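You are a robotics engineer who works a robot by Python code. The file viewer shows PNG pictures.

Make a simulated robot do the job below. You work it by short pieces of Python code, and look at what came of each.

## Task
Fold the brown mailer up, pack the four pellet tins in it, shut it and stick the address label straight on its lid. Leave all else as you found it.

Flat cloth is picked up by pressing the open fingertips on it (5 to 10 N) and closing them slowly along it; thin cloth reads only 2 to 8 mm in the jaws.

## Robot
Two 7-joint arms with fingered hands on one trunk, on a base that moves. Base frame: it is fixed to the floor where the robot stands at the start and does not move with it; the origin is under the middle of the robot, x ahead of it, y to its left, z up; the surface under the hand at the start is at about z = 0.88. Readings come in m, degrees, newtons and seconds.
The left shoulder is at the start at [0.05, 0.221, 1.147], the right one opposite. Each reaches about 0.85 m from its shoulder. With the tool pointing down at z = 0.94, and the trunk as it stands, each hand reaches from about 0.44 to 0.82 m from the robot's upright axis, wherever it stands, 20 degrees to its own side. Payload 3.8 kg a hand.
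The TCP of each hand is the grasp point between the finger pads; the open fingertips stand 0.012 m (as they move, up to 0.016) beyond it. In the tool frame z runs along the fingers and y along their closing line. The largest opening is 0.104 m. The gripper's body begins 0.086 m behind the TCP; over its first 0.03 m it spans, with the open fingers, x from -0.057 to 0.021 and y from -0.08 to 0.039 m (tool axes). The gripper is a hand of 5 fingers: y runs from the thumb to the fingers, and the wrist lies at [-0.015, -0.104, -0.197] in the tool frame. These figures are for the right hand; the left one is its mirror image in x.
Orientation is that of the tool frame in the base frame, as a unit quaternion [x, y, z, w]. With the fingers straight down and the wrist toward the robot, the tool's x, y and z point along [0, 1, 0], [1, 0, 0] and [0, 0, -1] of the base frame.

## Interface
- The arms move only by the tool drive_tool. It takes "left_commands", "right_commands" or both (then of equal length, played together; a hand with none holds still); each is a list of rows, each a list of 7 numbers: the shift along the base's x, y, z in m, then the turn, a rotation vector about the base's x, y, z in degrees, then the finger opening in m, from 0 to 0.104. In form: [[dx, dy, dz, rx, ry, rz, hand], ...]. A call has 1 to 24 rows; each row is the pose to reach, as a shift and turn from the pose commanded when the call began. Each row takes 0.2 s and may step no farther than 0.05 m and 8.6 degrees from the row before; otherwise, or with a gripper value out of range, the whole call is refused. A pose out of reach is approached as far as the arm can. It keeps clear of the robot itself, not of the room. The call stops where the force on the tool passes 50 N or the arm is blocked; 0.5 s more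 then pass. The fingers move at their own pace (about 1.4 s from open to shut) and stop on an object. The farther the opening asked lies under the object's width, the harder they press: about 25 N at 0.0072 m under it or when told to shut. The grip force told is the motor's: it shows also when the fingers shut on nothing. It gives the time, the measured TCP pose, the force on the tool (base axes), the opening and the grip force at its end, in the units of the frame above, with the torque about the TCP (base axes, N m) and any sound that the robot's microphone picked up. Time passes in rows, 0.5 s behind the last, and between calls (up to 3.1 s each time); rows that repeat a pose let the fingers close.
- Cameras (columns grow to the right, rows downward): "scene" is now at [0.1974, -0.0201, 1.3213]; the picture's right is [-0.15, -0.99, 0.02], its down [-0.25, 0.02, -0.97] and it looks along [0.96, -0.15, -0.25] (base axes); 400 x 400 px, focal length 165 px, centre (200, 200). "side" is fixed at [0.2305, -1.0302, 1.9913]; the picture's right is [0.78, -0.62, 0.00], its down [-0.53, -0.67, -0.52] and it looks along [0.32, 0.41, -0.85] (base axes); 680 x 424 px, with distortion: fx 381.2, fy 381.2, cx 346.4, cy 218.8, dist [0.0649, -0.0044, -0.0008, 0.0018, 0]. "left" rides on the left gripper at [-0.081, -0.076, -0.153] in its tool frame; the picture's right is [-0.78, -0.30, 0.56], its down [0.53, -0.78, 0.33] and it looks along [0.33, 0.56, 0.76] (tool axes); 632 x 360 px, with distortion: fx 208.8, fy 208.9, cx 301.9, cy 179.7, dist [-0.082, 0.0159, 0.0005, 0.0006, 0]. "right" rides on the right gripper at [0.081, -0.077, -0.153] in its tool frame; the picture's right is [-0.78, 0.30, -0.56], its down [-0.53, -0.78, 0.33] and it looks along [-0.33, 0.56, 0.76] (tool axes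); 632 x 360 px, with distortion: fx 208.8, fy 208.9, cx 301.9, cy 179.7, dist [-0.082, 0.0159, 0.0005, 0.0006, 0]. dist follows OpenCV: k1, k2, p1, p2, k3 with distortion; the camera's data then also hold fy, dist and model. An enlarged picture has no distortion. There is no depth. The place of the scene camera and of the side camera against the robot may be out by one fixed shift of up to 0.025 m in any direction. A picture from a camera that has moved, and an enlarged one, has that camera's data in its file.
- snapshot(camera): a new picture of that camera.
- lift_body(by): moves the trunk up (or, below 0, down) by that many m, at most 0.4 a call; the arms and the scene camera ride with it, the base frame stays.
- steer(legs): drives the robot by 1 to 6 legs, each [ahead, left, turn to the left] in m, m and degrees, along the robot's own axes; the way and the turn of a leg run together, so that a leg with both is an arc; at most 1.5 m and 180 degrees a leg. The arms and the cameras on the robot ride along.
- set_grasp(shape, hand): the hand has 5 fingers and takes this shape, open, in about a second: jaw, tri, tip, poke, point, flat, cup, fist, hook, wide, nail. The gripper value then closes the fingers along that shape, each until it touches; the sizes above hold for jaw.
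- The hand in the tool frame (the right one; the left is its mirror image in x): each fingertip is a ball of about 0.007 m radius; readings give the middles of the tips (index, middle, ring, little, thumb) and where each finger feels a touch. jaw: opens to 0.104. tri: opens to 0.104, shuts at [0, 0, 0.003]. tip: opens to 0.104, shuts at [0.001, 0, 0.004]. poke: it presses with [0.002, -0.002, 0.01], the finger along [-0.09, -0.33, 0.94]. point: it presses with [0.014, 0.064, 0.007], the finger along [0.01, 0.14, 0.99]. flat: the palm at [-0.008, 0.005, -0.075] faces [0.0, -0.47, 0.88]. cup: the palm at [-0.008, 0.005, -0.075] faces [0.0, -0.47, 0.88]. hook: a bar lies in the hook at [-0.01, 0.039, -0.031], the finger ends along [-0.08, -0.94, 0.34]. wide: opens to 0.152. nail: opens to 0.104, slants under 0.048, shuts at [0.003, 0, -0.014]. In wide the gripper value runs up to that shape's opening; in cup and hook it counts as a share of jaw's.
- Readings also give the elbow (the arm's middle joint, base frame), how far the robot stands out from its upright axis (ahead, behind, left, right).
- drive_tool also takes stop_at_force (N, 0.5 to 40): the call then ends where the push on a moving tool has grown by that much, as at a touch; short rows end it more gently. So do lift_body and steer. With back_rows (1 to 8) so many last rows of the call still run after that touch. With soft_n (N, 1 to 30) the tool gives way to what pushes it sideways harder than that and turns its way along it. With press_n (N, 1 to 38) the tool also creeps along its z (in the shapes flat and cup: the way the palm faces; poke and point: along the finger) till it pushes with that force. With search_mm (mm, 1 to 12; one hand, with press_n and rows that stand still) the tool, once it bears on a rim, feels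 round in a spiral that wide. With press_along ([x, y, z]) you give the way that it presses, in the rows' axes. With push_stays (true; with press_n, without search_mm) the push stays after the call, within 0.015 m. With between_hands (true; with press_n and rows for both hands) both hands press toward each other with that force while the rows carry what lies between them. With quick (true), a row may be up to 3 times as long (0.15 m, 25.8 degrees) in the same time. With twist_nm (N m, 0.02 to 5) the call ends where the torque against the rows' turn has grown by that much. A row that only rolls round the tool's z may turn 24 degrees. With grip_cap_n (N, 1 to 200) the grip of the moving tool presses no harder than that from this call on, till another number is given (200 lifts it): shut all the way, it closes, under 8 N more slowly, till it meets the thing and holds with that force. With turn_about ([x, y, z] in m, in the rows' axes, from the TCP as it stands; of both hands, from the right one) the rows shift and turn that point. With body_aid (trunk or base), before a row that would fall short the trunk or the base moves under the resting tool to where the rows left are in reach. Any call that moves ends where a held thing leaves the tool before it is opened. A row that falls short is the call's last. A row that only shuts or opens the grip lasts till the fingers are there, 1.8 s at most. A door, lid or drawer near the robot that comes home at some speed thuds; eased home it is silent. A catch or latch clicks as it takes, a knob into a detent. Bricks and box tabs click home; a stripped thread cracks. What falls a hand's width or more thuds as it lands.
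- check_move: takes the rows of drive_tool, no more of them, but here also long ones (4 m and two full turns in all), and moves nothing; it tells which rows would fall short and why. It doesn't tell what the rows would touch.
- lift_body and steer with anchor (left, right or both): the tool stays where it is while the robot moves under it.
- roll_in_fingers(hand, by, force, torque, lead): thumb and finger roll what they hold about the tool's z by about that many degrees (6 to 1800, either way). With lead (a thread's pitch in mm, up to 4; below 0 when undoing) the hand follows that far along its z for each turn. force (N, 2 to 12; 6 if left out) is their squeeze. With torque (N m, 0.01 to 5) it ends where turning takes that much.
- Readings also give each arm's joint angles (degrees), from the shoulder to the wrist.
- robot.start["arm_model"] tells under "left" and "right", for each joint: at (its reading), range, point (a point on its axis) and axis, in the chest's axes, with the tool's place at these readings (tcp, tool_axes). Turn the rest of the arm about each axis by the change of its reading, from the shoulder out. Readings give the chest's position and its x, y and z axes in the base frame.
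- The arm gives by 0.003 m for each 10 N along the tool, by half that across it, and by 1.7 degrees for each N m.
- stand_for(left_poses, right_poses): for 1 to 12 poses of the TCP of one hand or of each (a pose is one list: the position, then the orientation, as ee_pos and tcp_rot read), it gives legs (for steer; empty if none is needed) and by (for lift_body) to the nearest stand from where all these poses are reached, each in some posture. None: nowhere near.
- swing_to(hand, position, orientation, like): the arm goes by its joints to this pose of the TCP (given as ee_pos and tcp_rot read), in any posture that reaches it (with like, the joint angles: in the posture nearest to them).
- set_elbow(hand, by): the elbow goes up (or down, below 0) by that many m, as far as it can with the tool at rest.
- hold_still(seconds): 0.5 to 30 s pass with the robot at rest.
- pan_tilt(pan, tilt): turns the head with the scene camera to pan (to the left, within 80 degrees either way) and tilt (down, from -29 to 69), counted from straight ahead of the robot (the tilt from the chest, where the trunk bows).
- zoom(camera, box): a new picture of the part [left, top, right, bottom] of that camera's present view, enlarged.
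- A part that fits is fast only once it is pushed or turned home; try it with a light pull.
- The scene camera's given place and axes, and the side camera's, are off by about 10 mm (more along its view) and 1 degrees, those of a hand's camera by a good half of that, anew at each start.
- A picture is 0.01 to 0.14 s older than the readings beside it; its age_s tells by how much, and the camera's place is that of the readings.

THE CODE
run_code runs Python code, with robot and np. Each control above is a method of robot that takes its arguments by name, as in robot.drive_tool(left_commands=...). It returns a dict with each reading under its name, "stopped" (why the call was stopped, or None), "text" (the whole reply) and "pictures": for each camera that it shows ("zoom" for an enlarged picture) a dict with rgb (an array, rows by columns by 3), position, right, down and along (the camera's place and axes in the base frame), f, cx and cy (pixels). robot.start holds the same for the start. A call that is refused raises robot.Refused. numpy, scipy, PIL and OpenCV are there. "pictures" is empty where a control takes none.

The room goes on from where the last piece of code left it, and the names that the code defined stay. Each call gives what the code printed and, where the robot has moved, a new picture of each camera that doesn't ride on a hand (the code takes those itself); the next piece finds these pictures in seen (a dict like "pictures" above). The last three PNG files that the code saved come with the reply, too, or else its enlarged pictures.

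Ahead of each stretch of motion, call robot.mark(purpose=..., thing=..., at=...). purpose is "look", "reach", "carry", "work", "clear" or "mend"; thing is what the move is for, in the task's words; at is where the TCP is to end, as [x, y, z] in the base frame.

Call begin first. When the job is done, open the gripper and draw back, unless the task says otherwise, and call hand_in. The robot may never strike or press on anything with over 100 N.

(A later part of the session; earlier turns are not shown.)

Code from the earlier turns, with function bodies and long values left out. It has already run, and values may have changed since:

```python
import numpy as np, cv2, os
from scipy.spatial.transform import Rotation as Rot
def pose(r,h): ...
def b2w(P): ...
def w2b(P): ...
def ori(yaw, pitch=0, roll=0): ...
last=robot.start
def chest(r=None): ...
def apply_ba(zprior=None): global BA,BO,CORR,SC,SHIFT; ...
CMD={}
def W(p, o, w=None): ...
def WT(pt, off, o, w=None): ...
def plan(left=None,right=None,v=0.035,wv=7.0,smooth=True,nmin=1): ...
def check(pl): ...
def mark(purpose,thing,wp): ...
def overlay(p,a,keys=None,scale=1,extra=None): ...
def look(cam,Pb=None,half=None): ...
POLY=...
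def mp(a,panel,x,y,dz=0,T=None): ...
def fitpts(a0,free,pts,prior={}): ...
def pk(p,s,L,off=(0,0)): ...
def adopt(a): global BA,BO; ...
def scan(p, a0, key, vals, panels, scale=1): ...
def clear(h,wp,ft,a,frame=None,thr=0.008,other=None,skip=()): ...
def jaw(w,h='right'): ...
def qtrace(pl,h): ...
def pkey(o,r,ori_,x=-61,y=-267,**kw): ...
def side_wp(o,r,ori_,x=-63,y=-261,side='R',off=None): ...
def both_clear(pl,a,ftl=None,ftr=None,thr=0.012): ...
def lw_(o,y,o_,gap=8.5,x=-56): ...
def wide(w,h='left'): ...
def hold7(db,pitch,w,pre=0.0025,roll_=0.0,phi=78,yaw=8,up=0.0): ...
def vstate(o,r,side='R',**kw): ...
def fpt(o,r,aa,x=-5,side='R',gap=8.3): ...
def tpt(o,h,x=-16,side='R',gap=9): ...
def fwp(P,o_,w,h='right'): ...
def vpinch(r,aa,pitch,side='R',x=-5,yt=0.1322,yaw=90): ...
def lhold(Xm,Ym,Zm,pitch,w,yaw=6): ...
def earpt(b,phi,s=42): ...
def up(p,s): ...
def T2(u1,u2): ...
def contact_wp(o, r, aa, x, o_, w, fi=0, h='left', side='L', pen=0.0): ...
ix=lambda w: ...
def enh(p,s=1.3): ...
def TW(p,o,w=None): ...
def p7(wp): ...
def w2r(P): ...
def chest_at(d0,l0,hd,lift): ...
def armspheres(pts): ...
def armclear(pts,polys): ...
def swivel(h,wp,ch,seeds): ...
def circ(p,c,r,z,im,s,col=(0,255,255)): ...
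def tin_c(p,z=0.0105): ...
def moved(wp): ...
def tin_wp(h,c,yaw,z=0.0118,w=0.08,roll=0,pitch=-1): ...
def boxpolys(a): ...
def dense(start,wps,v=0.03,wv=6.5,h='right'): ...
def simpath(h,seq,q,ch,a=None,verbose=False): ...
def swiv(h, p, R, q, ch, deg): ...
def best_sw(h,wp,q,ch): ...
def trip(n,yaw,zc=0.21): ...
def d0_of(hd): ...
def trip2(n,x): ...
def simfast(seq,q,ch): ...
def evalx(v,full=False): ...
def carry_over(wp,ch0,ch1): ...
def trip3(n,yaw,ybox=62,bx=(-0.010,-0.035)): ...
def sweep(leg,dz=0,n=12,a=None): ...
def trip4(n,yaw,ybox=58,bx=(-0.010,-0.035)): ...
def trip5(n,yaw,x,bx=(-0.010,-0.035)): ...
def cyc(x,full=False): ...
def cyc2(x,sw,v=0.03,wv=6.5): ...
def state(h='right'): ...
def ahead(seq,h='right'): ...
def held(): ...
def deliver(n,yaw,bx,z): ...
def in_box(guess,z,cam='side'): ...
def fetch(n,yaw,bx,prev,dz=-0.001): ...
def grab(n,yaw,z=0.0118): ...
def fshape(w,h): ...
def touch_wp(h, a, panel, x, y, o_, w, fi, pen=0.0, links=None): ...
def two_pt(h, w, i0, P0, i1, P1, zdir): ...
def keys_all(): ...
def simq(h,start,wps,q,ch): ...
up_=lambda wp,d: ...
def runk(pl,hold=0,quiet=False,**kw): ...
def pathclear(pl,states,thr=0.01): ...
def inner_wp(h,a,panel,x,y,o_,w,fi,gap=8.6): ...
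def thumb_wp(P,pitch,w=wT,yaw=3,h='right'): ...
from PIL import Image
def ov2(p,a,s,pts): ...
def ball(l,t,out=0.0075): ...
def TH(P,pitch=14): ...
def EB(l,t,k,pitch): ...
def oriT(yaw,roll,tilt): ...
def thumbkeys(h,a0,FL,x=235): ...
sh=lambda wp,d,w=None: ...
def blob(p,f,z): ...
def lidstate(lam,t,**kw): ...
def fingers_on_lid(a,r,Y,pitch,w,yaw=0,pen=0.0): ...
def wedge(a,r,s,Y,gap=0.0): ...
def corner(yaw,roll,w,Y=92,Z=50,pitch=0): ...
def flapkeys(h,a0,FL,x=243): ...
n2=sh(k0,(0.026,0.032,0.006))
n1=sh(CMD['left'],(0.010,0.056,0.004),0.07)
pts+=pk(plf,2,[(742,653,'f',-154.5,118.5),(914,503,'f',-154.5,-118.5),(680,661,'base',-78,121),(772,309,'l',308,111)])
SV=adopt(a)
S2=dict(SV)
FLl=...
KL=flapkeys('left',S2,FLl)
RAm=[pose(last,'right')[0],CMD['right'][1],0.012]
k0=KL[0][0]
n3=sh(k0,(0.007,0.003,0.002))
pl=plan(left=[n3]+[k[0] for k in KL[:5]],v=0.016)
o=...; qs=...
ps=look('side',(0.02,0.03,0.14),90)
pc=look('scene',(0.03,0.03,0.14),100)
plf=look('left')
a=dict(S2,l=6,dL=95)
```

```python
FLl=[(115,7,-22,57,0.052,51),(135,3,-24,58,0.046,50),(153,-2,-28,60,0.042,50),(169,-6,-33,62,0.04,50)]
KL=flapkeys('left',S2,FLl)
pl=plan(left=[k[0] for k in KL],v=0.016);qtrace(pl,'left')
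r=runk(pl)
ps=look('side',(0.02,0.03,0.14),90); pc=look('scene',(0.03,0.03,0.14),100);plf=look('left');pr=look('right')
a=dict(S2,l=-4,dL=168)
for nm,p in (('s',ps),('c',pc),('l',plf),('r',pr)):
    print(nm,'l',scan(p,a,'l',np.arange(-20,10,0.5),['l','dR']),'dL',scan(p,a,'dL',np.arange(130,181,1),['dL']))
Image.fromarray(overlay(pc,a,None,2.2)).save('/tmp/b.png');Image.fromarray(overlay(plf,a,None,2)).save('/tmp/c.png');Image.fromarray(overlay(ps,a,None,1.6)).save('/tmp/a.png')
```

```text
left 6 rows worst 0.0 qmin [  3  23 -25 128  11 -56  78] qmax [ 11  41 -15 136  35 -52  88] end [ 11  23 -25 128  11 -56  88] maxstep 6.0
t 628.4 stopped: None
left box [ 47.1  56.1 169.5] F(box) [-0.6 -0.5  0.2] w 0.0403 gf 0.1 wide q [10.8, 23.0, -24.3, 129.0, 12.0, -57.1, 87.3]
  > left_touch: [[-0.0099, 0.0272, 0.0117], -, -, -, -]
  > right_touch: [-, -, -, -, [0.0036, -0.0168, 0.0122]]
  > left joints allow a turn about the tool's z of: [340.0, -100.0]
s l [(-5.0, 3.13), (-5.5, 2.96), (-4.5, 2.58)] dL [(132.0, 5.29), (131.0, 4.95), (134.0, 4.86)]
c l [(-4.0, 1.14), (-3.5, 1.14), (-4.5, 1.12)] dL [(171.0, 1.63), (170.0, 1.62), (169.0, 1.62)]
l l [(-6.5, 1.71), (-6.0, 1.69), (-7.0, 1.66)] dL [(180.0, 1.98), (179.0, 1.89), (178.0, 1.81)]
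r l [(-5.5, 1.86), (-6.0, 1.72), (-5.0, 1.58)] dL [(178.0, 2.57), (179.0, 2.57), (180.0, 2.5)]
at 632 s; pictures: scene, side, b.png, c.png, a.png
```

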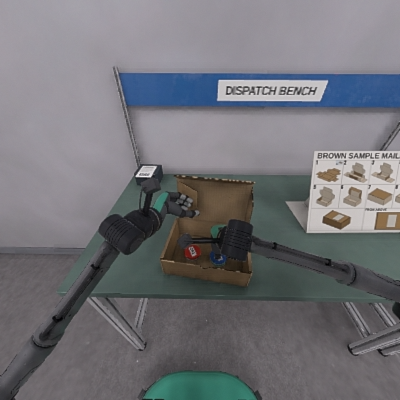

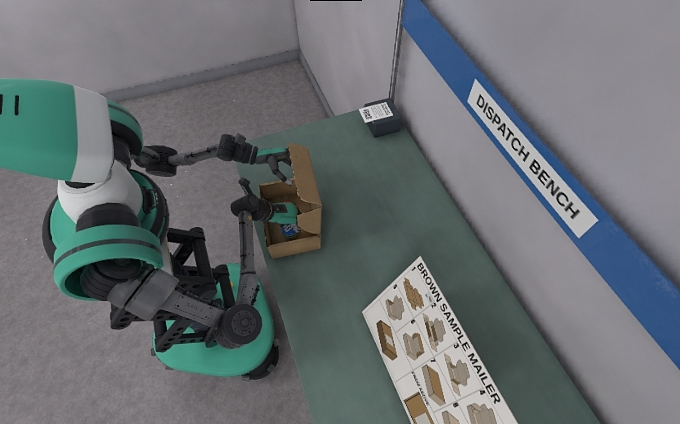

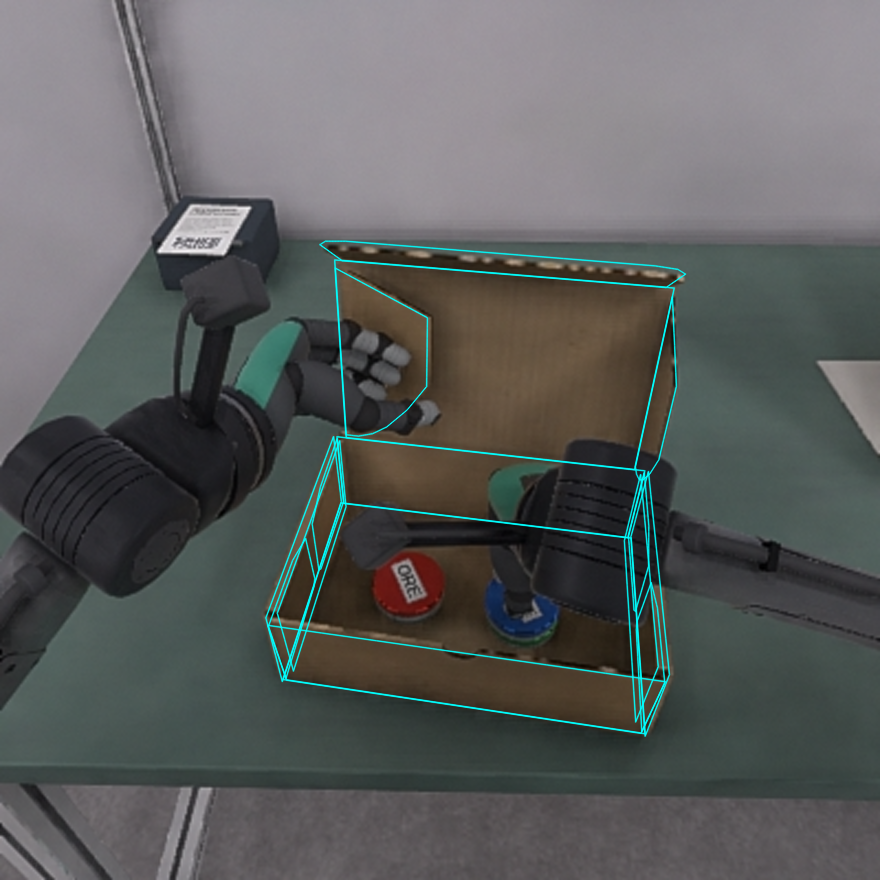

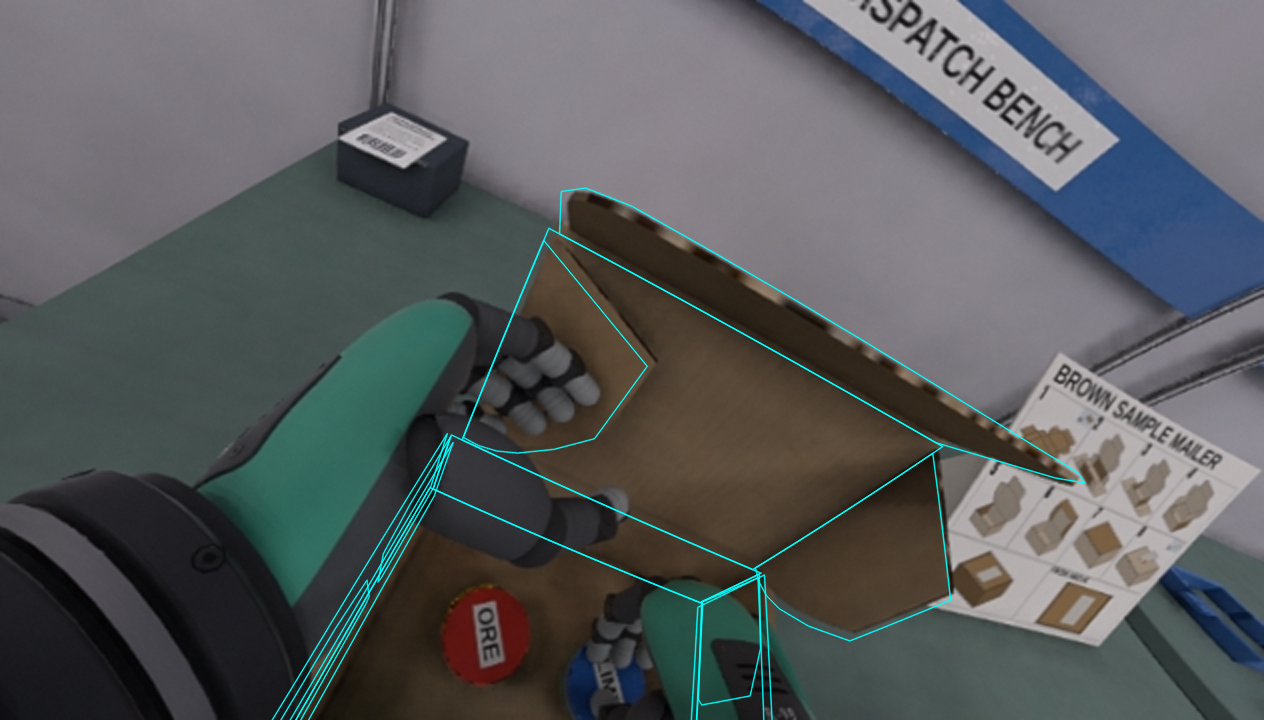

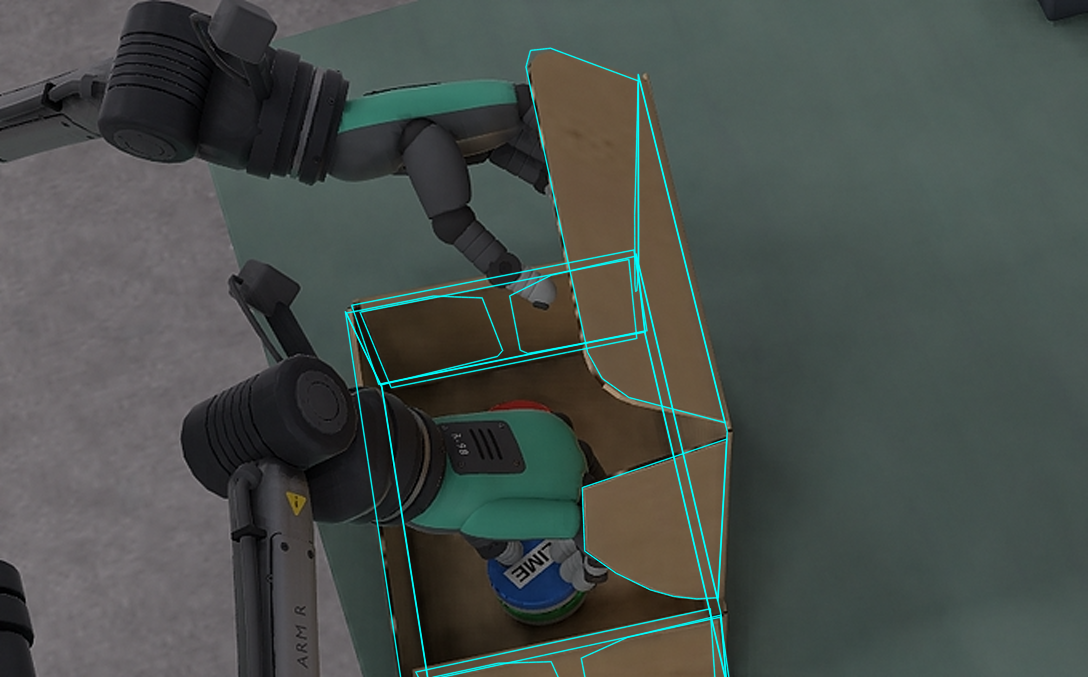

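```python
SV.update(l=-5,dL=171,dR=90,t=55)
def lidstate(lam,t,**kw): return dict(SV,l=180-SV['b']-lam,t=t,dR=90,dL=90,**kw)
def Rly(pitch,yaw=0,roll=0): return Rot.from_euler('y',-pitch,degrees=True).as_matrix()@ori(yaw,0,roll)
def fingers_on_lid(h,a,r,Y,R,w,pen=0.0):
    return touch_wp(h,a,'l',155+r/SC,Y/SC,R,w,0,pen=pen,links=('index','middle','ring'))[0]
def wedge(h,a,r,s,Y,yaw,roll,gap=0.0):
    Pf=mp(a,'l',155+r/SC,Y/SC,-8.3);Pt=mp(a,'t',308+s/SC,Y/SC,-8.3-gap);R0=Rly(0,yaw,roll)
    ws=np.linspace(0.02,0.104,169);f=lambda w:R0@(fshape(w,h)[0]-fshape(w,h)[4])
    d=np.array([np.hypot(f(w)[0],f(w)[2]) for w in ws]);w=float(ws[np.argmin(abs(d-np.linalg.norm(Pf-Pt)))]);u=f(w);v=Pf-Pt
    pitch=np.degrees(np.arctan2(v[2],v[0])-np.arctan2(u[2],u[0]))
    return WT(Pf,fshape(w,h)[0],Rly(pitch,yaw,roll),w),pitch
def closekeys(h,Y,yaw,roll,wmax,p0=-6):
    CK=[]
    for lam,t,r_,p_,w_ in((90,55,135,p0,wmax),(74,55,135,p0,wmax),(60,55,134,p0,min(wmax,0.11))):
        a=lidstate(lam,t);CK.append((fingers_on_lid(h,a,r_,Y,Rly(p_,yaw,roll),w_),a,p_))
    for lam,t,r_,s_,g_ in((47,55,133,58,14),(42,58,132,58,0),(40,85,131,54,0),(37,108,130,50,0),(27,107,130,46,0),(20,104,130,40,0)):
        a=lidstate(lam,t);wp,p_=wedge(h,a,r_,s_,Y,yaw,roll,g_);CK.append((wp,a,p_))
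    for lam,t,r_,p_,w_ in((12,92,130,40,0.07),(-1,86,130,22,0.085)):
        a=lidstate(lam,t);CK.append((fingers_on_lid(h,a,r_,Y,Rly(p_,yaw,roll),w_),a,p_))
    return CK
ch=chest()
for h,Y,yaw,roll,wmax in(('right',45,0,0,0.104),('right',45,12,10,0.104),('right',45,15,20,0.104),('left',-45,0,0,0.13),('left',-45,-10,-10,0.13)):
    CK=closekeys(h,Y,yaw,roll,wmax);print(h,Y,yaw,roll)
    for wp,a,p_ in CK:
        c=clear(h,wp,fshape(wp[2],h),a,thr=0.004);print('   ',round(180-a['b']-a['l']),a['t'],'p',round(p_),'w',round(wp[2],3),np.round(w2b(wp[0])*1000),c)
    pre=sh(CK[0][0],(0.008,0,0.075))
    way=[W((-0.06,-0.02,0.16),(12,5,3),0.05),W((-0.05,0.02,0.3),(10,10,5),0.1)] if h=='right' else [W((-0.015,0.135,0.17),(18,0,-55),0.06),W((-0.03,0.15,0.28),(5,0,-30),0.1)]
    seq=dense(CMD[h],way+[pre]+[k[0] for k in CK],h=h);o,qs=simpath(h,seq,np.array(last[h+'_joint angles']),ch);print('  err',round(o[:,0].max(),4),np.round(qs.min(0)),np.round(qs.max(0)),len(seq))
```

```text
right 45 0 0
    90 55 p -6 w 0.104 [ 38.  39. 223.] {'ring2-l': 1, 'ring3-l': 3, 'index2-l': 0, 'index3-l': 2, 'ring2-t': 1, 'ring3-t': 3, 'index2-t': 0, 'index3-t': 3}
    74 55 p -6 w 0.104 [ -5.  39. 220.] {'ring2-l': 1, 'ring3-l': 1, 'middle3-l': 0, 'index2-l': 0, 'index3-l': 0, 'ring2-t': 2, 'ring3-t': 2, 'index2-t': 0, 'index3-t': 1}
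    60 55 p -6 w 0.104 [-36.  39. 209.] {'ring3-l': 3, 'middle3-l': 0, 'index2-l': 4, 'index3-l': 1}
    47 55 p -16 w 0.07 [-43.  39. 197.] {'ring3-l': 3, 'middle3-l': -1, 'index3-l': 0}
    42 58 p 0 w 0.066 [-51.  39. 177.] {'ring3-l': 3, 'middle3-l': -1, 'index3-l': 0, 'thumb3-t': -1}
    40 85 p 20 w 0.056 [-48.  39. 161.] {'ring3-l': 2, 'middle3-l': 0, 'index3-l': 0, 'thumb3-t': -1}
    37 108 p 37 w 0.046 [-44.  39. 149.] {'ring3-l': 2, 'middle3-l': 0, 'index3-l': 0, 'thumb3-t': -1}
    27 107 p 44 w 0.043 [-54.  39. 128.] {'ring3-l': 2, 'middle3-l': 0, 'index3-l': 0, 'thumb3-t': -1}
    20 104 p 45 w 0.039 [-59.  39. 115.] {'ring3-l': 2, 'middle3-l': 0, 'index3-l': 0, 'thumb3-t': -1}
    12 92 p 40 w 0.07 [-78.  39.  90.] {'ring3-l': 3, 'middle3-l': 0, 'index3-l': 0}
    -1 86 p 22 w 0.085 [-96.  39.  70.] {'middle3-l': 0, 'index3-l': 1}
  err 0.0 [  51.  -15. -133.   95.   22. -114.   72.] [113.  39. -59. 139.  58. -91. 155.] 35
right 45 12 10
    90 55 p -6 w 0.104 [ 40.  26. 222.] {'index2-l': 0, 'index3-l': 2, 'index2-t': 0, 'index3-t': 3}
    74 55 p -6 w 0.104 [ -3.  26. 219.] {'middle3-l': 2, 'index2-l': 0, 'index3-l': 0, 'index2-t': 0, 'index3-t': 1}
    60 55 p -6 w 0.104 [-34.  26. 207.] {'middle3-l': 0, 'index2-l': 4, 'index3-l': 0}
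    47 55 p -17 w 0.073 [-42.  30. 196.] {'ring3-l': 2, 'middle3-l': -2, 'index3-l': 0}
    42 58 p -1 w 0.069 [-50.  30. 176.] {'ring3-l': 3, 'middle3-l': -1, 'index3-l': 0, 'thumb3-t': -1}
    40 85 p 19 w 0.059 [-47.  31. 161.] {'middle3-l': 1, 'index3-l': 0, 'thumb3-t': -1}
    37 108 p 36 w 0.048 [-43.  32. 149.] {'middle3-l': 2, 'index3-l': 0, 'thumb3-t': -1}
    27 107 p 43 w 0.045 [-53.  32. 128.] {'middle3-l': 2, 'index3-l': 0, 'thumb3-t': -1}
    20 104 p 44 w 0.042 [-58.  33. 115.] {'middle3-l': 1, 'index3-l': 0, 'thumb3-t': -1}
    12 92 p 40 w 0.07 [-76.  30.  91.] {'middle3-l': 0, 'index3-l': 0}
    -1 86 p 22 w 0.085 [-93.  28.  72.] {'ring3-l': 3, 'middle3-l': 0, 'index3-l': 2}
  err 0.0002 [  51.   24. -106.  103.  -29. -114.   64.] [ 82.  39. -53. 139.  58. -91.  94.] 35
right 45 15 20
    90 55 p -6 w 0.104 [ 40.  23. 221.] {'index2-l': 0, 'index3-l': 1, 'index2-t': 0, 'index3-t': 3}
    74 55 p -6 w 0.104 [ -3.  23. 218.] {'middle3-l': 1, 'index2-l': 0, 'index3-l': 0, 'index2-t': 1, 'index3-t': 2}
    60 55 p -6 w 0.104 [-33.  23. 206.] {'ring3-l': 3, 'middle3-l': 0, 'index3-l': 1}
    47 55 p -17 w 0.075 [-42.  27. 195.] {'ring3-l': -3, 'middle3-l': -4, 'index3-l': 0}
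    42 58 p -2 w 0.07 [-50.  28. 176.] {'ring3-l': 0, 'middle3-l': -2, 'index3-l': 0, 'thumb3-t': -1}
    40 85 p 18 w 0.061 [-47.  29. 160.] {'ring3-l': 3, 'middle3-l': 0, 'index3-l': 0, 'thumb3-t': -1}
    37 108 p 35 w 0.05 [-42.  30. 148.] {'middle3-l': 2, 'index3-l': 0, 'thumb3-t': -1}
    27 107 p 42 w 0.047 [-52.  30. 128.] {'middle3-l': 1, 'index3-l': 0, 'thumb3-t': -1}
    20 104 p 43 w 0.043 [-58.  31. 115.] {'middle3-l': 1, 'index3-l': 0, 'thumb3-t': -1}
    12 92 p 40 w 0.07 [-74.  28.  91.] {'ring3-l': 3, 'middle3-l': 0, 'index3-l': 1}
    -1 86 p 22 w 0.085 [-92.  26.  74.] {'middle3-l': 0, 'ring3-l': 0}
  err 0.0002 [  43.   25.  -90.  107.  -35. -114.   63.] [ 82.  42. -48. 140.  62. -78.  88.] 35
left -45 0 0
    90 55 p -6 w 0.13 [ 28. -39. 216.] {'ring2-l': 0, 'ring3-l': 3, 'index2-l': 3, 'ring2-t': 0, 'ring3-t': 4, 'index2-t': 3}
    74 55 p -6 w 0.13 [-17. -39. 214.] {'ring2-l': 0, 'ring3-l': 1, 'middle3-l': 3, 'index2-l': 3, 'index3-l': 3, 'ring2-t': 0, 'ring3-t': 1, 'index2-t': 3}
    60 55 p -6 w 0.11 [-39. -39. 207.] {'ring3-l': 3, 'middle3-l': 0, 'index2-l': 3, 'index3-l': 1}
    47 55 p -16 w 0.07 [-43. -39. 197.] {'ring3-l': 3, 'middle3-l': -1, 'index3-l': 0}
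    42 58 p 0 w 0.066 [-51. -39. 177.] {'ring3-l': 3, 'middle3-l': -1, 'index3-l': 0, 'thumb3-t': -1}
    40 85 p 20 w 0.056 [-48. -39. 161.] {'ring3-l': 2, 'middle3-l': 0, 'index3-l': 0, 'thumb3-t': -1}
    37 108 p 37 w 0.046 [-44. -39. 149.] {'ring3-l': 2, 'middle3-l': 0, 'index3-l': 0, 'thumb3-t': -1}
    27 107 p 44 w 0.043 [-54. -39. 128.] {'ring3-l': 2, 'middle3-l': 0, 'index3-l': 0, 'thumb3-t': -1}
    20 104 p 45 w 0.039 [-59. -39. 115.] {'ring3-l': 2, 'middle3-l': 0, 'index3-l': 0, 'thumb3-t': -1}
    12 92 p 40 w 0.07 [-78. -39.  90.] {'ring3-l': 3, 'middle3-l': 0, 'index3-l': 0}
    -1 86 p 22 w 0.085 [-96. -39.  70.] {'middle3-l': 0, 'index3-l': 1}
  err 0.0002 [   2.   10. -112.   96.  -26. -110.   61.] [ 85.  59.  -8. 135.  72. -48. 100.] 37
left -45 -10 -10
    90 55 p -6 w 0.13 [ 28. -28. 215.] {'ring2-l': 0, 'index2-l': 2, 'ring1-l': 2, 'ring2-t': 0, 'index2-t': 2, 'ring1-t': 2}
    74 55 p -6 w 0.13 [-17. -28. 212.] {'ring2-l': 0, 'ring3-l': 3, 'middle3-l': 2, 'index2-l': 1, 'index3-l': 1, 'ring2-t': 0, 'index2-t': 1, 'index3-t': 3}
    60 55 p -6 w 0.11 [-38. -28. 206.] {'ring3-l': 4, 'middle3-l': 0, 'index2-l': 3, 'index3-l': 0}
    47 55 p -17 w 0.072 [-42. -31. 196.] {'ring3-l': 1, 'middle3-l': -2, 'index3-l': 0}
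    42 58 p -1 w 0.068 [-50. -31. 176.] {'ring3-l': 2, 'middle3-l': -1, 'index3-l': 0, 'thumb3-t': -1}
    40 85 p 19 w 0.059 [-47. -32. 161.] {'middle3-l': 0, 'index3-l': 0, 'thumb3-t': -1}
    37 108 p 36 w 0.048 [-43. -33. 149.] {'middle3-l': 2, 'index3-l': 0, 'thumb3-t': -1}
    27 107 p 43 w 0.045 [-53. -33. 128.] {'middle3-l': 1, 'index3-l': 0, 'thumb3-t': -1}
    20 104 p 44 w 0.041 [-58. -34. 115.] {'middle3-l': 1, 'index3-l': 0, 'thumb3-t': -1}
    12 92 p 40 w 0.07 [-76. -31.  90.] {'ring3-l': 4, 'middle3-l': 0, 'index3-l': 0}
    -1 86 p 22 w 0.085 [-94. -30.  72.] {'ring3-l': 2, 'middle3-l': 0, 'index3-l': 2}
  err 0.0001 [  2.  17. -94. 101. -36. -99.  54.] [ 79.  59.  -8. 138.  72. -48.  84.] 37
at 632 s; pictures: none, as the robot has not moved
```

```python
S3=lidstate(90,55)
def cornerR(yaw,roll,w,Y=-92,Z=55,gap=0.0): return touch_wp('right',lidstate(40,90),'b',78+Z/SC,Y/SC,(yaw,0,roll),w,0,pen=-gap,links=('index','middle','ring','little'))
for o_ in((30,55,0.09),(28,60,0.095),(33,60,0.09)):
    wp,g,lk=cornerR(*o_,Y=-95,Z=56);print(o_,np.round(w2b(wp[0])*1000),lk,round(g*1000,1),clear('right',wp,jaw(wp[2]),S3,thr=0.012),np.round(w2b(wp[0]+jaw(wp[2])@wp[1].T)*1000).astype(int).tolist())
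RC=cornerR(30,58,0.09,Y=-95,Z=56,gap=0.001)[0];RCp=sh(RC,(0.012,-0.012,0.003))
CK=closekeys('left',-50,-10,-10,0.12)
hookp=sh(CK[0][0],(0.016,0,0.02),0.125)
wl=[KL[1][0],W((-0.02,0.112,0.164),oriT(20,-56,0),0.055),W((-0.035,0.14,0.20),oriT(14,-46,0),0.08),W((-0.025,0.125,0.30),oriT(2,-26,0),0.11),[b2w((0.03,0.02,0.325)),hookp[1],0.125],sh(hookp,(0.002,0.008,0.05)),hookp]
wr=[W((-0.014,-0.03,0.085),(11,0,0),0.012),W((-0.055,-0.07,0.138),(12,0,14),0.02),W((-0.045,-0.175,0.14),(18,0,40),0.07),W((0.03,-0.19,0.085),(27,0,54),0.09),RCp]
CMD['right'][2]=0.012
pL=plan(left=wl,v=0.04)['left'];pR=plan(right=wr,v=0.04)['right'];print(len(pL),len(pR))
n=max(len(pL),len(pR)+3);pl={'left':pL+[pL[-1]]*(n-len(pL)),'right':[list(CMD['right'])]*3+pR+[pR[-1]]*(n-3-len(pR))}
for lam in(92,86):
    pathclear(pl,lambda s:dict(lidstate(lam,55),dL=max(90,171-s*n*25)),0.008);print()
for h in pl:
    o,qs=simpath(h,pl[h]+(dense(hookp,[k[0] for k in CK],h='left') if h=='left' else []),np.array(last[h+'_joint angles']),chest());print(h,np.round(o[:,0].max(),4),np.round(o[:,1:3].min(0)*1000));print(np.round(qs[::2]).astype(int))
```

```text
(30, 55, 0.09) [  47. -126.   54.] index3 8.5 {'middle3-b': 5, 'index3-b': 0, 'index1-b': 10, 'index2-b': 5, 'index2-l': 8, 'index3-l': 10, 'index3-ebR': 11, 'index1-ebR': 11, 'index2-ebR': 8, 'index2-dR': 10, 'index1-oR': 10, 'index2-oR': 9, 'index2-iR': 12} [[89, -95, 57], [94, -103, 42], [101, -114, 31], [111, -135, 29], [0, -151, 52]]
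(28, 60, 0.095) [  44. -126.   53.] index3 8.5 {'index1-b': 8, 'ring3-b': 11, 'middle3-b': 4, 'index2-b': 3, 'index3-b': 0, 'index2-l': 8, 'index3-l': 10, 'index3-ebR': 8, 'index1-ebR': 8, 'index2-ebR': 5, 'index2-dR': 9, 'index3-oR': 10, 'index1-oR': 8, 'index2-oR': 6, 'index2-iR': 9, 'index3-iR': 10} [[89, -95, 57], [93, -102, 42], [99, -112, 29], [108, -134, 25], [-6, -150, 52]]
(33, 60, 0.09) [  49. -128.   53.] index3 8.5 {'middle3-b': 5, 'index2-b': 6, 'index3-b': 0, 'index2-l': 11, 'index3-l': 11, 'index2-ebR': 9, 'index3-ebR': 11, 'index2-oR': 11} [[89, -95, 57], [93, -102, 42], [101, -111, 29], [111, -132, 25], [3, -155, 52]]
14 12

7 {'right': {'middle2-dR': 6, 'middle1-dR': 6}}

left 0.0001 [494. 325.]
[[   8   31  -21  132   23  -55   83]
 [   1   49   -9  137   46  -50   73]
 [  16   59   -9  137   62  -63   68]
 [  47   54  -22  131   70  -82   63]
 [  67   41  -35  121   69  -96   58]
 [  81   23  -48  102   65 -101   51]
 [  79   17  -54   97   59  -95   53]
 [  75   18  -57  100   56  -92   54]
 [  71   22  -58  112   54  -94   60]
 [  68   24  -58  118   55  -97   65]
 [  68   21  -58  113   61  -99   64]
 [  65   26  -62  124   48  -93   67]
 [  63   30  -68  132   32  -88   70]
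 [  60   33  -75  137   13  -84   73]
 [  57   35  -83  138   -8  -80   77]
 [  50   37  -94  135  -34  -77   84]
 [  48   38  -96  135  -34  -77   85]
 [  49   38  -91  138  -18  -78   82]]
right 0.0193 [124. 105.]
[[ 51  37 -72 121  21 -87  72]
 [ 51  37 -72 121  21 -87  72]
 [ 54  41 -64 130  31 -92  71]
 [ 42  55 -45 139  47 -80  68]
 [  8  87 -17 143  64 -41  63]
 [ 12 104 -31 131 132 -17   2]
 [ 18  72 -31 103 129 -44  -9]
 [ 29  54 -38  87 122 -52 -10]]
at 632 s; pictures: none, as the robot has not moved
```

```python
for wr in ([W((-0.014,-0.028,0.082),(16,0,0),0.012),W((-0.05,-0.07,0.118),(30,-3,12),0.012),W((-0.052,-0.14,0.115),(36,-3,28),0.03),W((-0.015,-0.195,0.098),(35,0,42),0.07),W((0.04,-0.18,0.07),(31,0,53),0.09),RCp],
           [W((-0.014,-0.028,0.082),(16,-2,0),0.012),W((-0.046,-0.07,0.115),(26,-10,10),0.012),W((-0.046,-0.14,0.112),(32,-12,26),0.03),W((-0.010,-0.19,0.095),(33,-6,42),0.07),W((0.042,-0.178,0.07),(31,0,53),0.09),RCp]):
    pR=plan(right=wr,v=0.04)['right'];print(len(pR))
    n=max(len(pL),len(pR)+3);pl={'left':pL+[pL[-1]]*(n-len(pL)),'right':[list(CMD['right'])]*3+pR+[pR[-1]]*(n-3-len(pR))}
    for lam in(92,86):
        pathclear(pl,lambda s:dict(lidstate(lam,55),dL=max(90,171-s*n*25)),0.008);print()
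    o,qs=simpath('right',pR,np.array(last['right_joint angles']),chest());print(np.round(o[:,0].max(),4),np.round(o[:,1:3].min(0)*1000));print(np.round(qs).astype(int))
```

```text
12
5 {'right': {'palm-dR': 8}}

5 {'right': {'little1-dR': 3, 'palm-dR': -1}}
6 {'right': {'palm-dR': -2, 'little2-dR': 4, 'little1-dR': -2, 'ring1-dR': 5}}
7 {'right': {'ring1-dR': 2, 'middle1-dR': 4, 'ring2-dR': 4, 'palm-dR': 2}}

0.0001 [124. 105.]
[[ 54  39 -69 125  28 -89  67]
 [ 54  43 -65 129  36 -85  63]
 [ 53  51 -60 133  45 -79  58]
 [ 50  59 -56 135  55 -70  51]
 [ 46  69 -52 135  67 -58  43]
 [ 42  79 -50 132  85 -48  27]
 [ 39  83 -49 126 101 -43  12]
 [ 36  84 -48 119 116 -41  -2]
 [ 34  83 -48 113 127 -42 -12]
 [ 33  76 -49 103 132 -45 -15]
 [ 35  66 -49  92 133 -49 -16]
 [ 37  58 -50  87 131 -48 -14]]
12
5 {'right': {'little1-dR': 5, 'palm-dR': 2}}
6 {'right': {'palm-dR': 1, 'little2-dR': 4, 'little1-dR': 2, 'ring1-dR': 4}}
7 {'right': {'ring1-dR': 4, 'middle1-dR': 3, 'palm-dR': 2}}

5 {'right': {'little1-dR': 2, 'palm-dR': -4}}
6 {'right': {'palm-dR': -7, 'little2-dR': -4, 'little1-dR': -7, 'ring1-dR': -1}}
7 {'right': {'ring2-dR': 1, 'ring1-dR': -1, 'index1-dR': 6, 'middle1-dR': -7, 'palm-dR': -8}}
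8 {'right': {'index1-dR': 7}}

0.0002 [124. 105.]
[[ 54  38 -68 124  30 -90  67]
 [ 55  42 -64 127  39 -88  62]
 [ 54  48 -59 130  50 -84  57]
 [ 51  55 -54 131  60 -77  50]
 [ 47  65 -50 130  72 -68  41]
 [ 43  71 -46 126  86 -61  28]
 [ 38  76 -44 121  98 -55  16]
 [ 34  78 -43 114 111 -52   4]
 [ 31  77 -42 108 120 -51  -6]
 [ 30  71 -42 101 125 -50 -10]
 [ 31  64 -42  92 128 -51 -13]
 [ 33  56 -44  87 126 -50 -12]]
at 632 s; pictures: none, as the robot has not moved
```

```python
wr=[W((-0.018,-0.028,0.082),(16,0,0),0.012),W((-0.062,-0.066,0.118),(31,-2,10),0.012),W((-0.067,-0.143,0.115),(38,-2,26),0.03),W((-0.022,-0.203,0.098),(37,0,42),0.07),W((0.04,-0.182,0.07),(31,0,53),0.09),RCp]
pR=plan(right=wr,v=0.04)['right'];print(len(pR))
n=max(len(pL),len(pR)+2);pl={'left':pL+[pL[-1]]*(n-len(pL)),'right':[list(CMD['right'])]*2+pR+[pR[-1]]*(n-2-len(pR))}
worst=[]
for lam in(92,86):
    for i in range(3,n):
        for h in pl: worst+=list(clear(h,pl[h][i],fshape(pl[h][i][2],h),lidstate(lam,55) if i>4 else dict(lidstate(lam,55),dL=120),thr=0.012).items())
print(sorted(worst,key=lambda kv:kv[1])[:8])
o,qs=simpath('right',pR,np.array(last['right_joint angles']),chest());print(np.round(o[:,0].max(),4),np.round(qs.max(0)));check(pl)
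if o[:,0].max()<0.003 and min([v for k,v in worst]+[20])>=5:
    mark('reach','mailer lid',hookp)
    r=runk(pl)
    ps=look('side',(0.02,0.0,0.14),90); pc=look('scene',(0.03,0.0,0.14),100);plf=look('left');pr=look('right')
    a=lidstate(90,55)
    for nm,p in (('s',ps),('c',pc),('l',plf),('r',pr)):
        print(nm,'l',scan(p,a,'l',np.arange(-10,15,0.5),['l','dR','t']),'dL',scan(p,a,'dL',np.arange(70,110,1),['dL']))
    Image.fromarray(overlay(pc,a,None,2.2)).save('/tmp/b.png');Image.fromarray(overlay(pr,a,None,2)).save('/tmp/c.png');Image.fromarray(overlay(ps,a,None,1.6)).save('/tmp/a.png')
```

```text
13
[('palm-dR', 9), ('palm-dR', 9), ('little1-dR', 10)]
0.0001 [ 54.  87. -50. 139. 134. -40.  68.]
every row is in reach
left fingertips at the last pose, as now bent (base frame): [[0.532, -0.436, 1.113], [0.542, -0.423, 1.11], [0.552, -0.41, 1.111], [0.565, -0.397, 1.119], [0.491, -0.4, 1.119]]
right fingertips at the last pose, as now bent (base frame): [[0.493, -0.51, 0.939], [0.494, -0.519, 0.925], [0.495, -0.531, 0.913], [0.499, -0.549, 0.907], [0.467, -0.516, 0.935]]
t 636.3 stopped: None
left box [ 47.6 -29.7 241.5] F(box) [-0.4  0.1  0.1] w 0.1218 gf 0.1 wide q [74.5, 17.5, -55.4, 100.2, 55.4, -93.5, 53.3]
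right box [  56.6 -137.8   56.6] F(box) [0.2 0.4 0.2] w 0.0898 gf 0.2 jaw q [39.5, 60.5, -54.1, 88.6, 134.3, -46.0, -15.3]
  > left joints allow a turn about the tool's z of: [130.0, -110.0]
  > right joints allow a turn about the tool's z of: [160.0, -80.0]
s l [(1.5, 1.9), (1.0, 1.9), (2.0, 1.86)] dL [(70.0, 1.23), (72.0, 1.15), (71.0, 1.14)]
c l [(2.5, 1.66), (2.0, 1.64), (3.0, 1.63)] dL [(98.0, 4.27), (97.0, 4.23), (96.0, 4.16)]
l l [(2.5, 1.47), (2.0, 1.46), (3.0, 1.29)] dL [(102.0, 2.85), (104.0, 2.82), (103.0, 2.78)]
r l [(1.0, 1.71), (0.5, 1.54), (1.5, 1.52)] dL [(109.0, 1.06), (101.0, 1.04), (108.0, 1.04)]
at 636 s; pictures: scene, side, b.png, c.png, a.png
```

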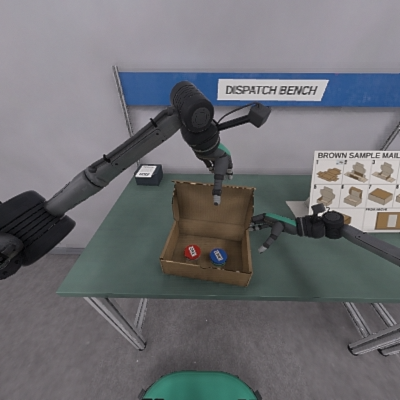

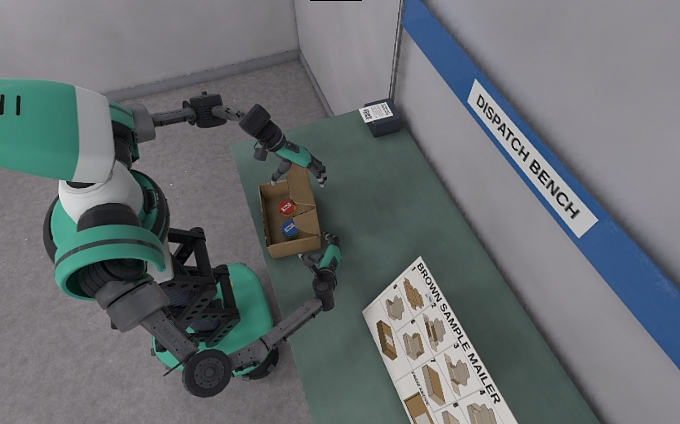

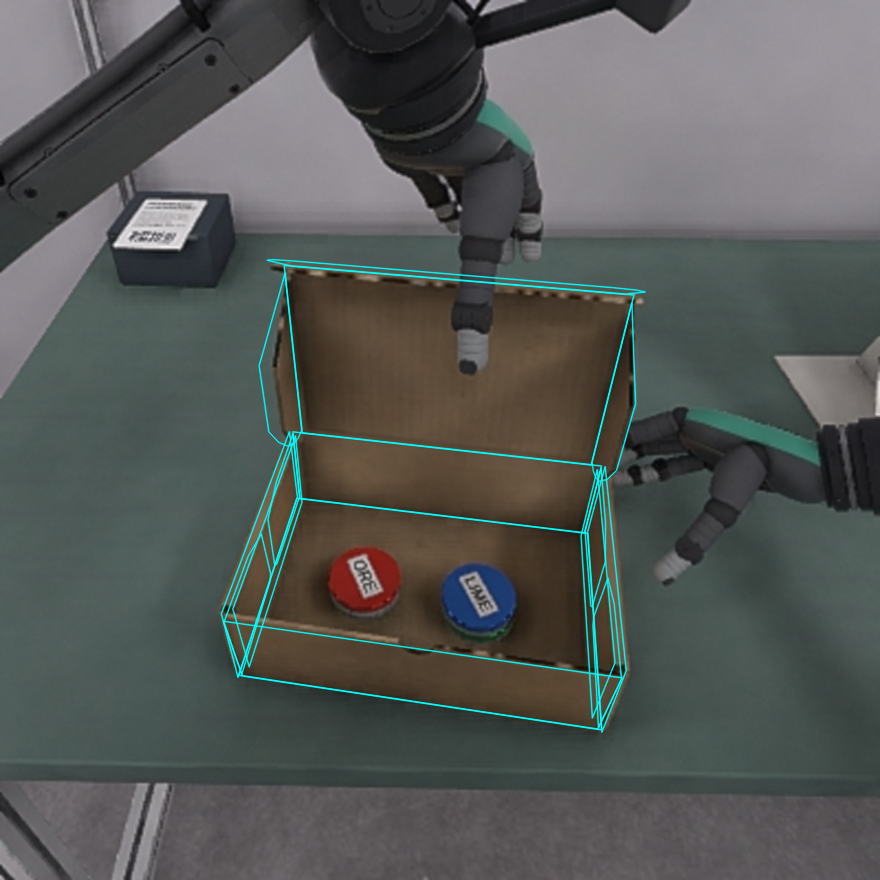

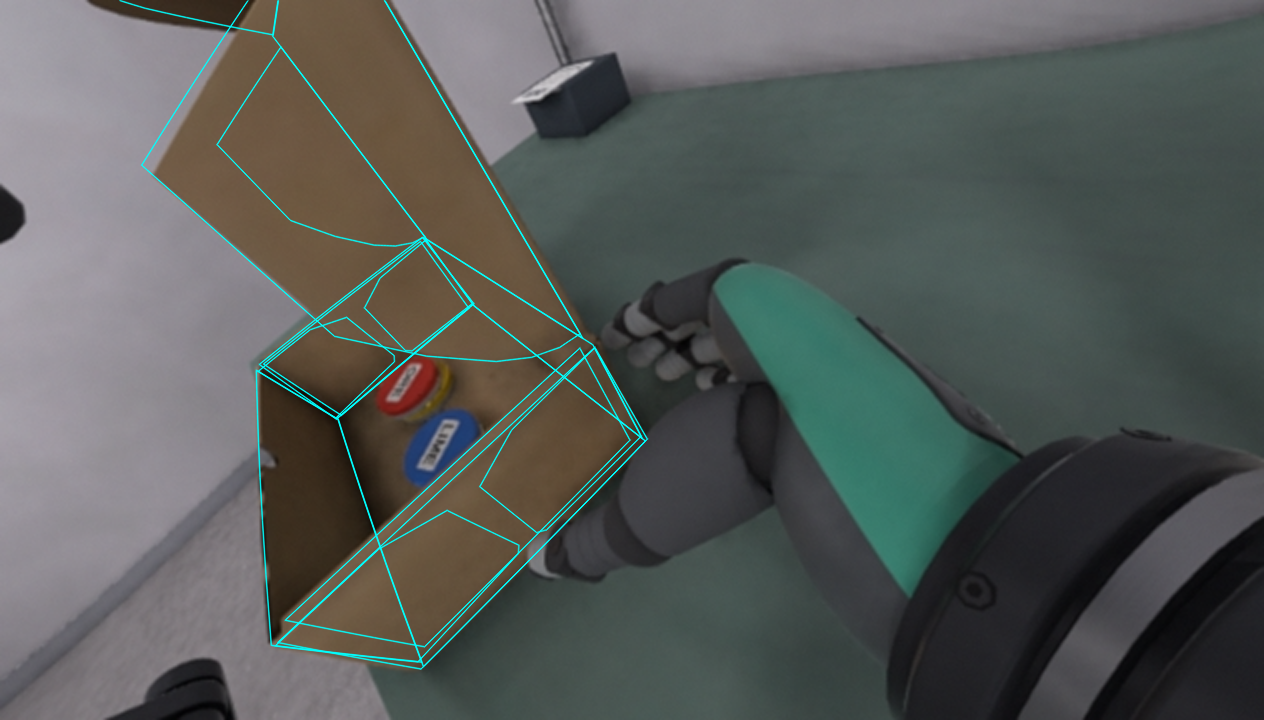

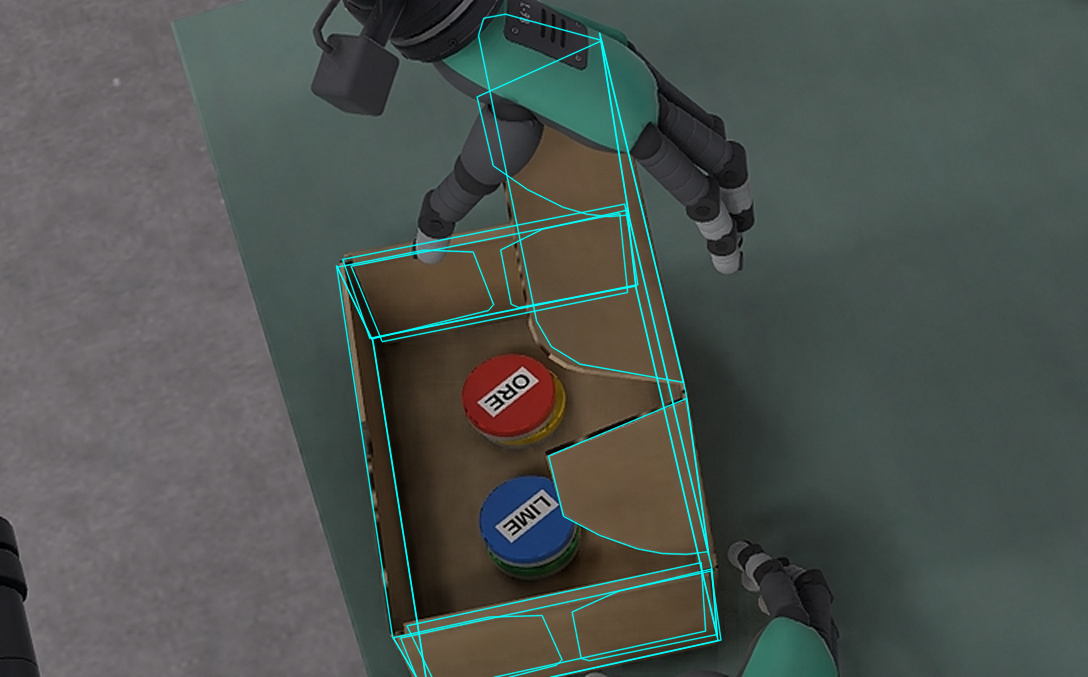

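```python
SV.update(l=2,dL=98,dR=90,t=58)
def lidstate(lam,t,**kw): return dict(SV,l=180-SV['b']-lam,t=t,**kw)
YC=-50;YW,RL=-10,-10
K1=[(fingers_on_lid('left',lidstate(lam,58),r_,YC,Rly(p_,YW,RL),w_),lidstate(lam,58)) for lam,r_,p_,w_ in((89,136,-6,0.12),(76,135,-6,0.115),(63,134,-6,0.104),(52,133,-5,0.088))]
a=lidstate(43,58);wp,p_=wedge('left',a,132,57,YC,YW,RL,5);K1.append((wp,a));print(p_,wp[2])
for wp,a in K1: print(round(180-a['b']-a['l']),clear('left',wp,wide(wp[2]),a,thr=0.012,other=('right',RC,jaw(0.09))))
pL=plan(left=[sh(K1[0][0],(0.005,0,0.002))]+[k[0] for k in K1],v=0.016)['left'];pR=plan(right=[sh(RC,(0.004,0,0)),RC],nmin=3)['right']
n=len(pL);pl={'left':pL,'right':pR+[pR[-1]]*(n-len(pR))};print(n,np.round([s[2] for s in pL],3))
mark('work','mailer lid',K1[-1][0])
r=runk(pl)
ps=look('side',(0.0,0.0,0.12),80); pc=look('scene',(0.0,0.0,0.11),100);plf=look('left');pr=look('right')
a=lidstate(43,58)
for nm,p in (('s',ps),('c',pc),('l',plf),('r',pr)):
    print(nm,'l',scan(p,a,'l',np.arange(35,60,0.5),['l','dR']),'t',scan(p,a,'t',np.arange(45,75,1),['t']))
print(a['l'])
Image.fromarray(overlay(pc,a,None,2.2)).save('/tmp/b.png');Image.fromarray(overlay(pr,a,None,2)).save('/tmp/c.png');Image.fromarray(overlay(ps,a,None,1.6)).save('/tmp/a.png')
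```

```text
-5.545017951673623 0.06899999999999999
89 {'little3-l': 6, 'index1-l': 10, 'ring1-l': 5, 'ring2-l': 1, 'little2-l': 6, 'ring3-l': 6, 'middle3-l': 8, 'index2-l': 0, 'middle2-l': 11, 'index3-l': 2, 'little3-t': 6, 'index1-t': 9, 'ring1-t': 5, 'ring2-t': 1, 'little2-t': 6, 'ring3-t': 8, 'index2-t': 0, 'middle2-t': 11, 'index3-t': 2}
76 {'little3-l': 9, 'index1-l': 11, 'ring1-l': 8, 'ring2-l': 4, 'little2-l': 9, 'ring3-l': 6, 'middle3-l': 4, 'index2-l': 0, 'middle2-l': 11, 'index3-l': 1, 'little3-t': 9, 'ring2-t': 4, 'ring1-t': 8, 'index1-t': 11, 'little2-t': 9, 'ring3-t': 9, 'index2-t': 0, 'index3-t': 2}
63 {'ring2-l': 6, 'ring3-l': 4, 'middle3-l': 0, 'index2-l': 3, 'middle2-l': 11, 'index3-l': 0, 'ring2-t': 8, 'ring3-t': 11, 'index2-t': 4, 'index3-t': 4}
52 {'ring3-l': 4, 'middle3-l': 0, 'index2-l': 11, 'index3-l': 0, 'thumb3-t': -1}
43 {'ring3-l': 2, 'middle3-l': -1, 'index3-l': 0, 'thumb3-t': 4}
8 [0.121 0.119 0.117 0.113 0.107 0.097 0.084 0.069]
t 639.2 stopped: None
left box [-47.3 -33.6 193.8] F(box) [ 2.3  3.5 19.2] w 0.0701 gf 11.2 wide q [65.0, 26.3, -60.1, 125.5, 47.2, -94.4, 67.0]
right box [  46.4 -125.    55.1] F(box) [0.9 1.1 0.2] w 0.0898 gf 0.1 jaw q [38.4, 60.8, -54.4, 91.3, 133.3, -43.6, -14.3]
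  > left_touch: [[-0.0064, 0.0482, 0.0045], [0.0104, 0.0491, 0.0044], [0.0281, 0.0486, 0.0023], -, [-0.0032, -0.0386, -0.0416]]
  > left joints allow a turn about the tool's z of: [220.0, -140.0]
  > right joints allow a turn about the tool's z of: [160.0, -90.0]
s l [(42.5, 1.42), (43.0, 1.37), (43.5, 1.34)] t [(45.0, 1.51), (46.0, 1.47), (47.0, 1.44)]
c l [(43.5, 1.24), (44.0, 1.23), (44.5, 1.19)] t [(74.0, 1.11), (72.0, 1.1), (71.0, 1.1)]
l l [(51.0, 1.2), (35.0, 1.18), (50.5, 1.16)] t [(72.0, 1.14), (71.0, 1.13), (74.0, 1.12)]
r l [(38.0, 1.45), (38.5, 1.4), (39.0, 1.39)] t [(74.0, 2.22), (73.0, 2.15), (72.0, 2.0)]
48.63137796395023
at 639 s; pictures: scene, side, b.png, c.png, a.png
```

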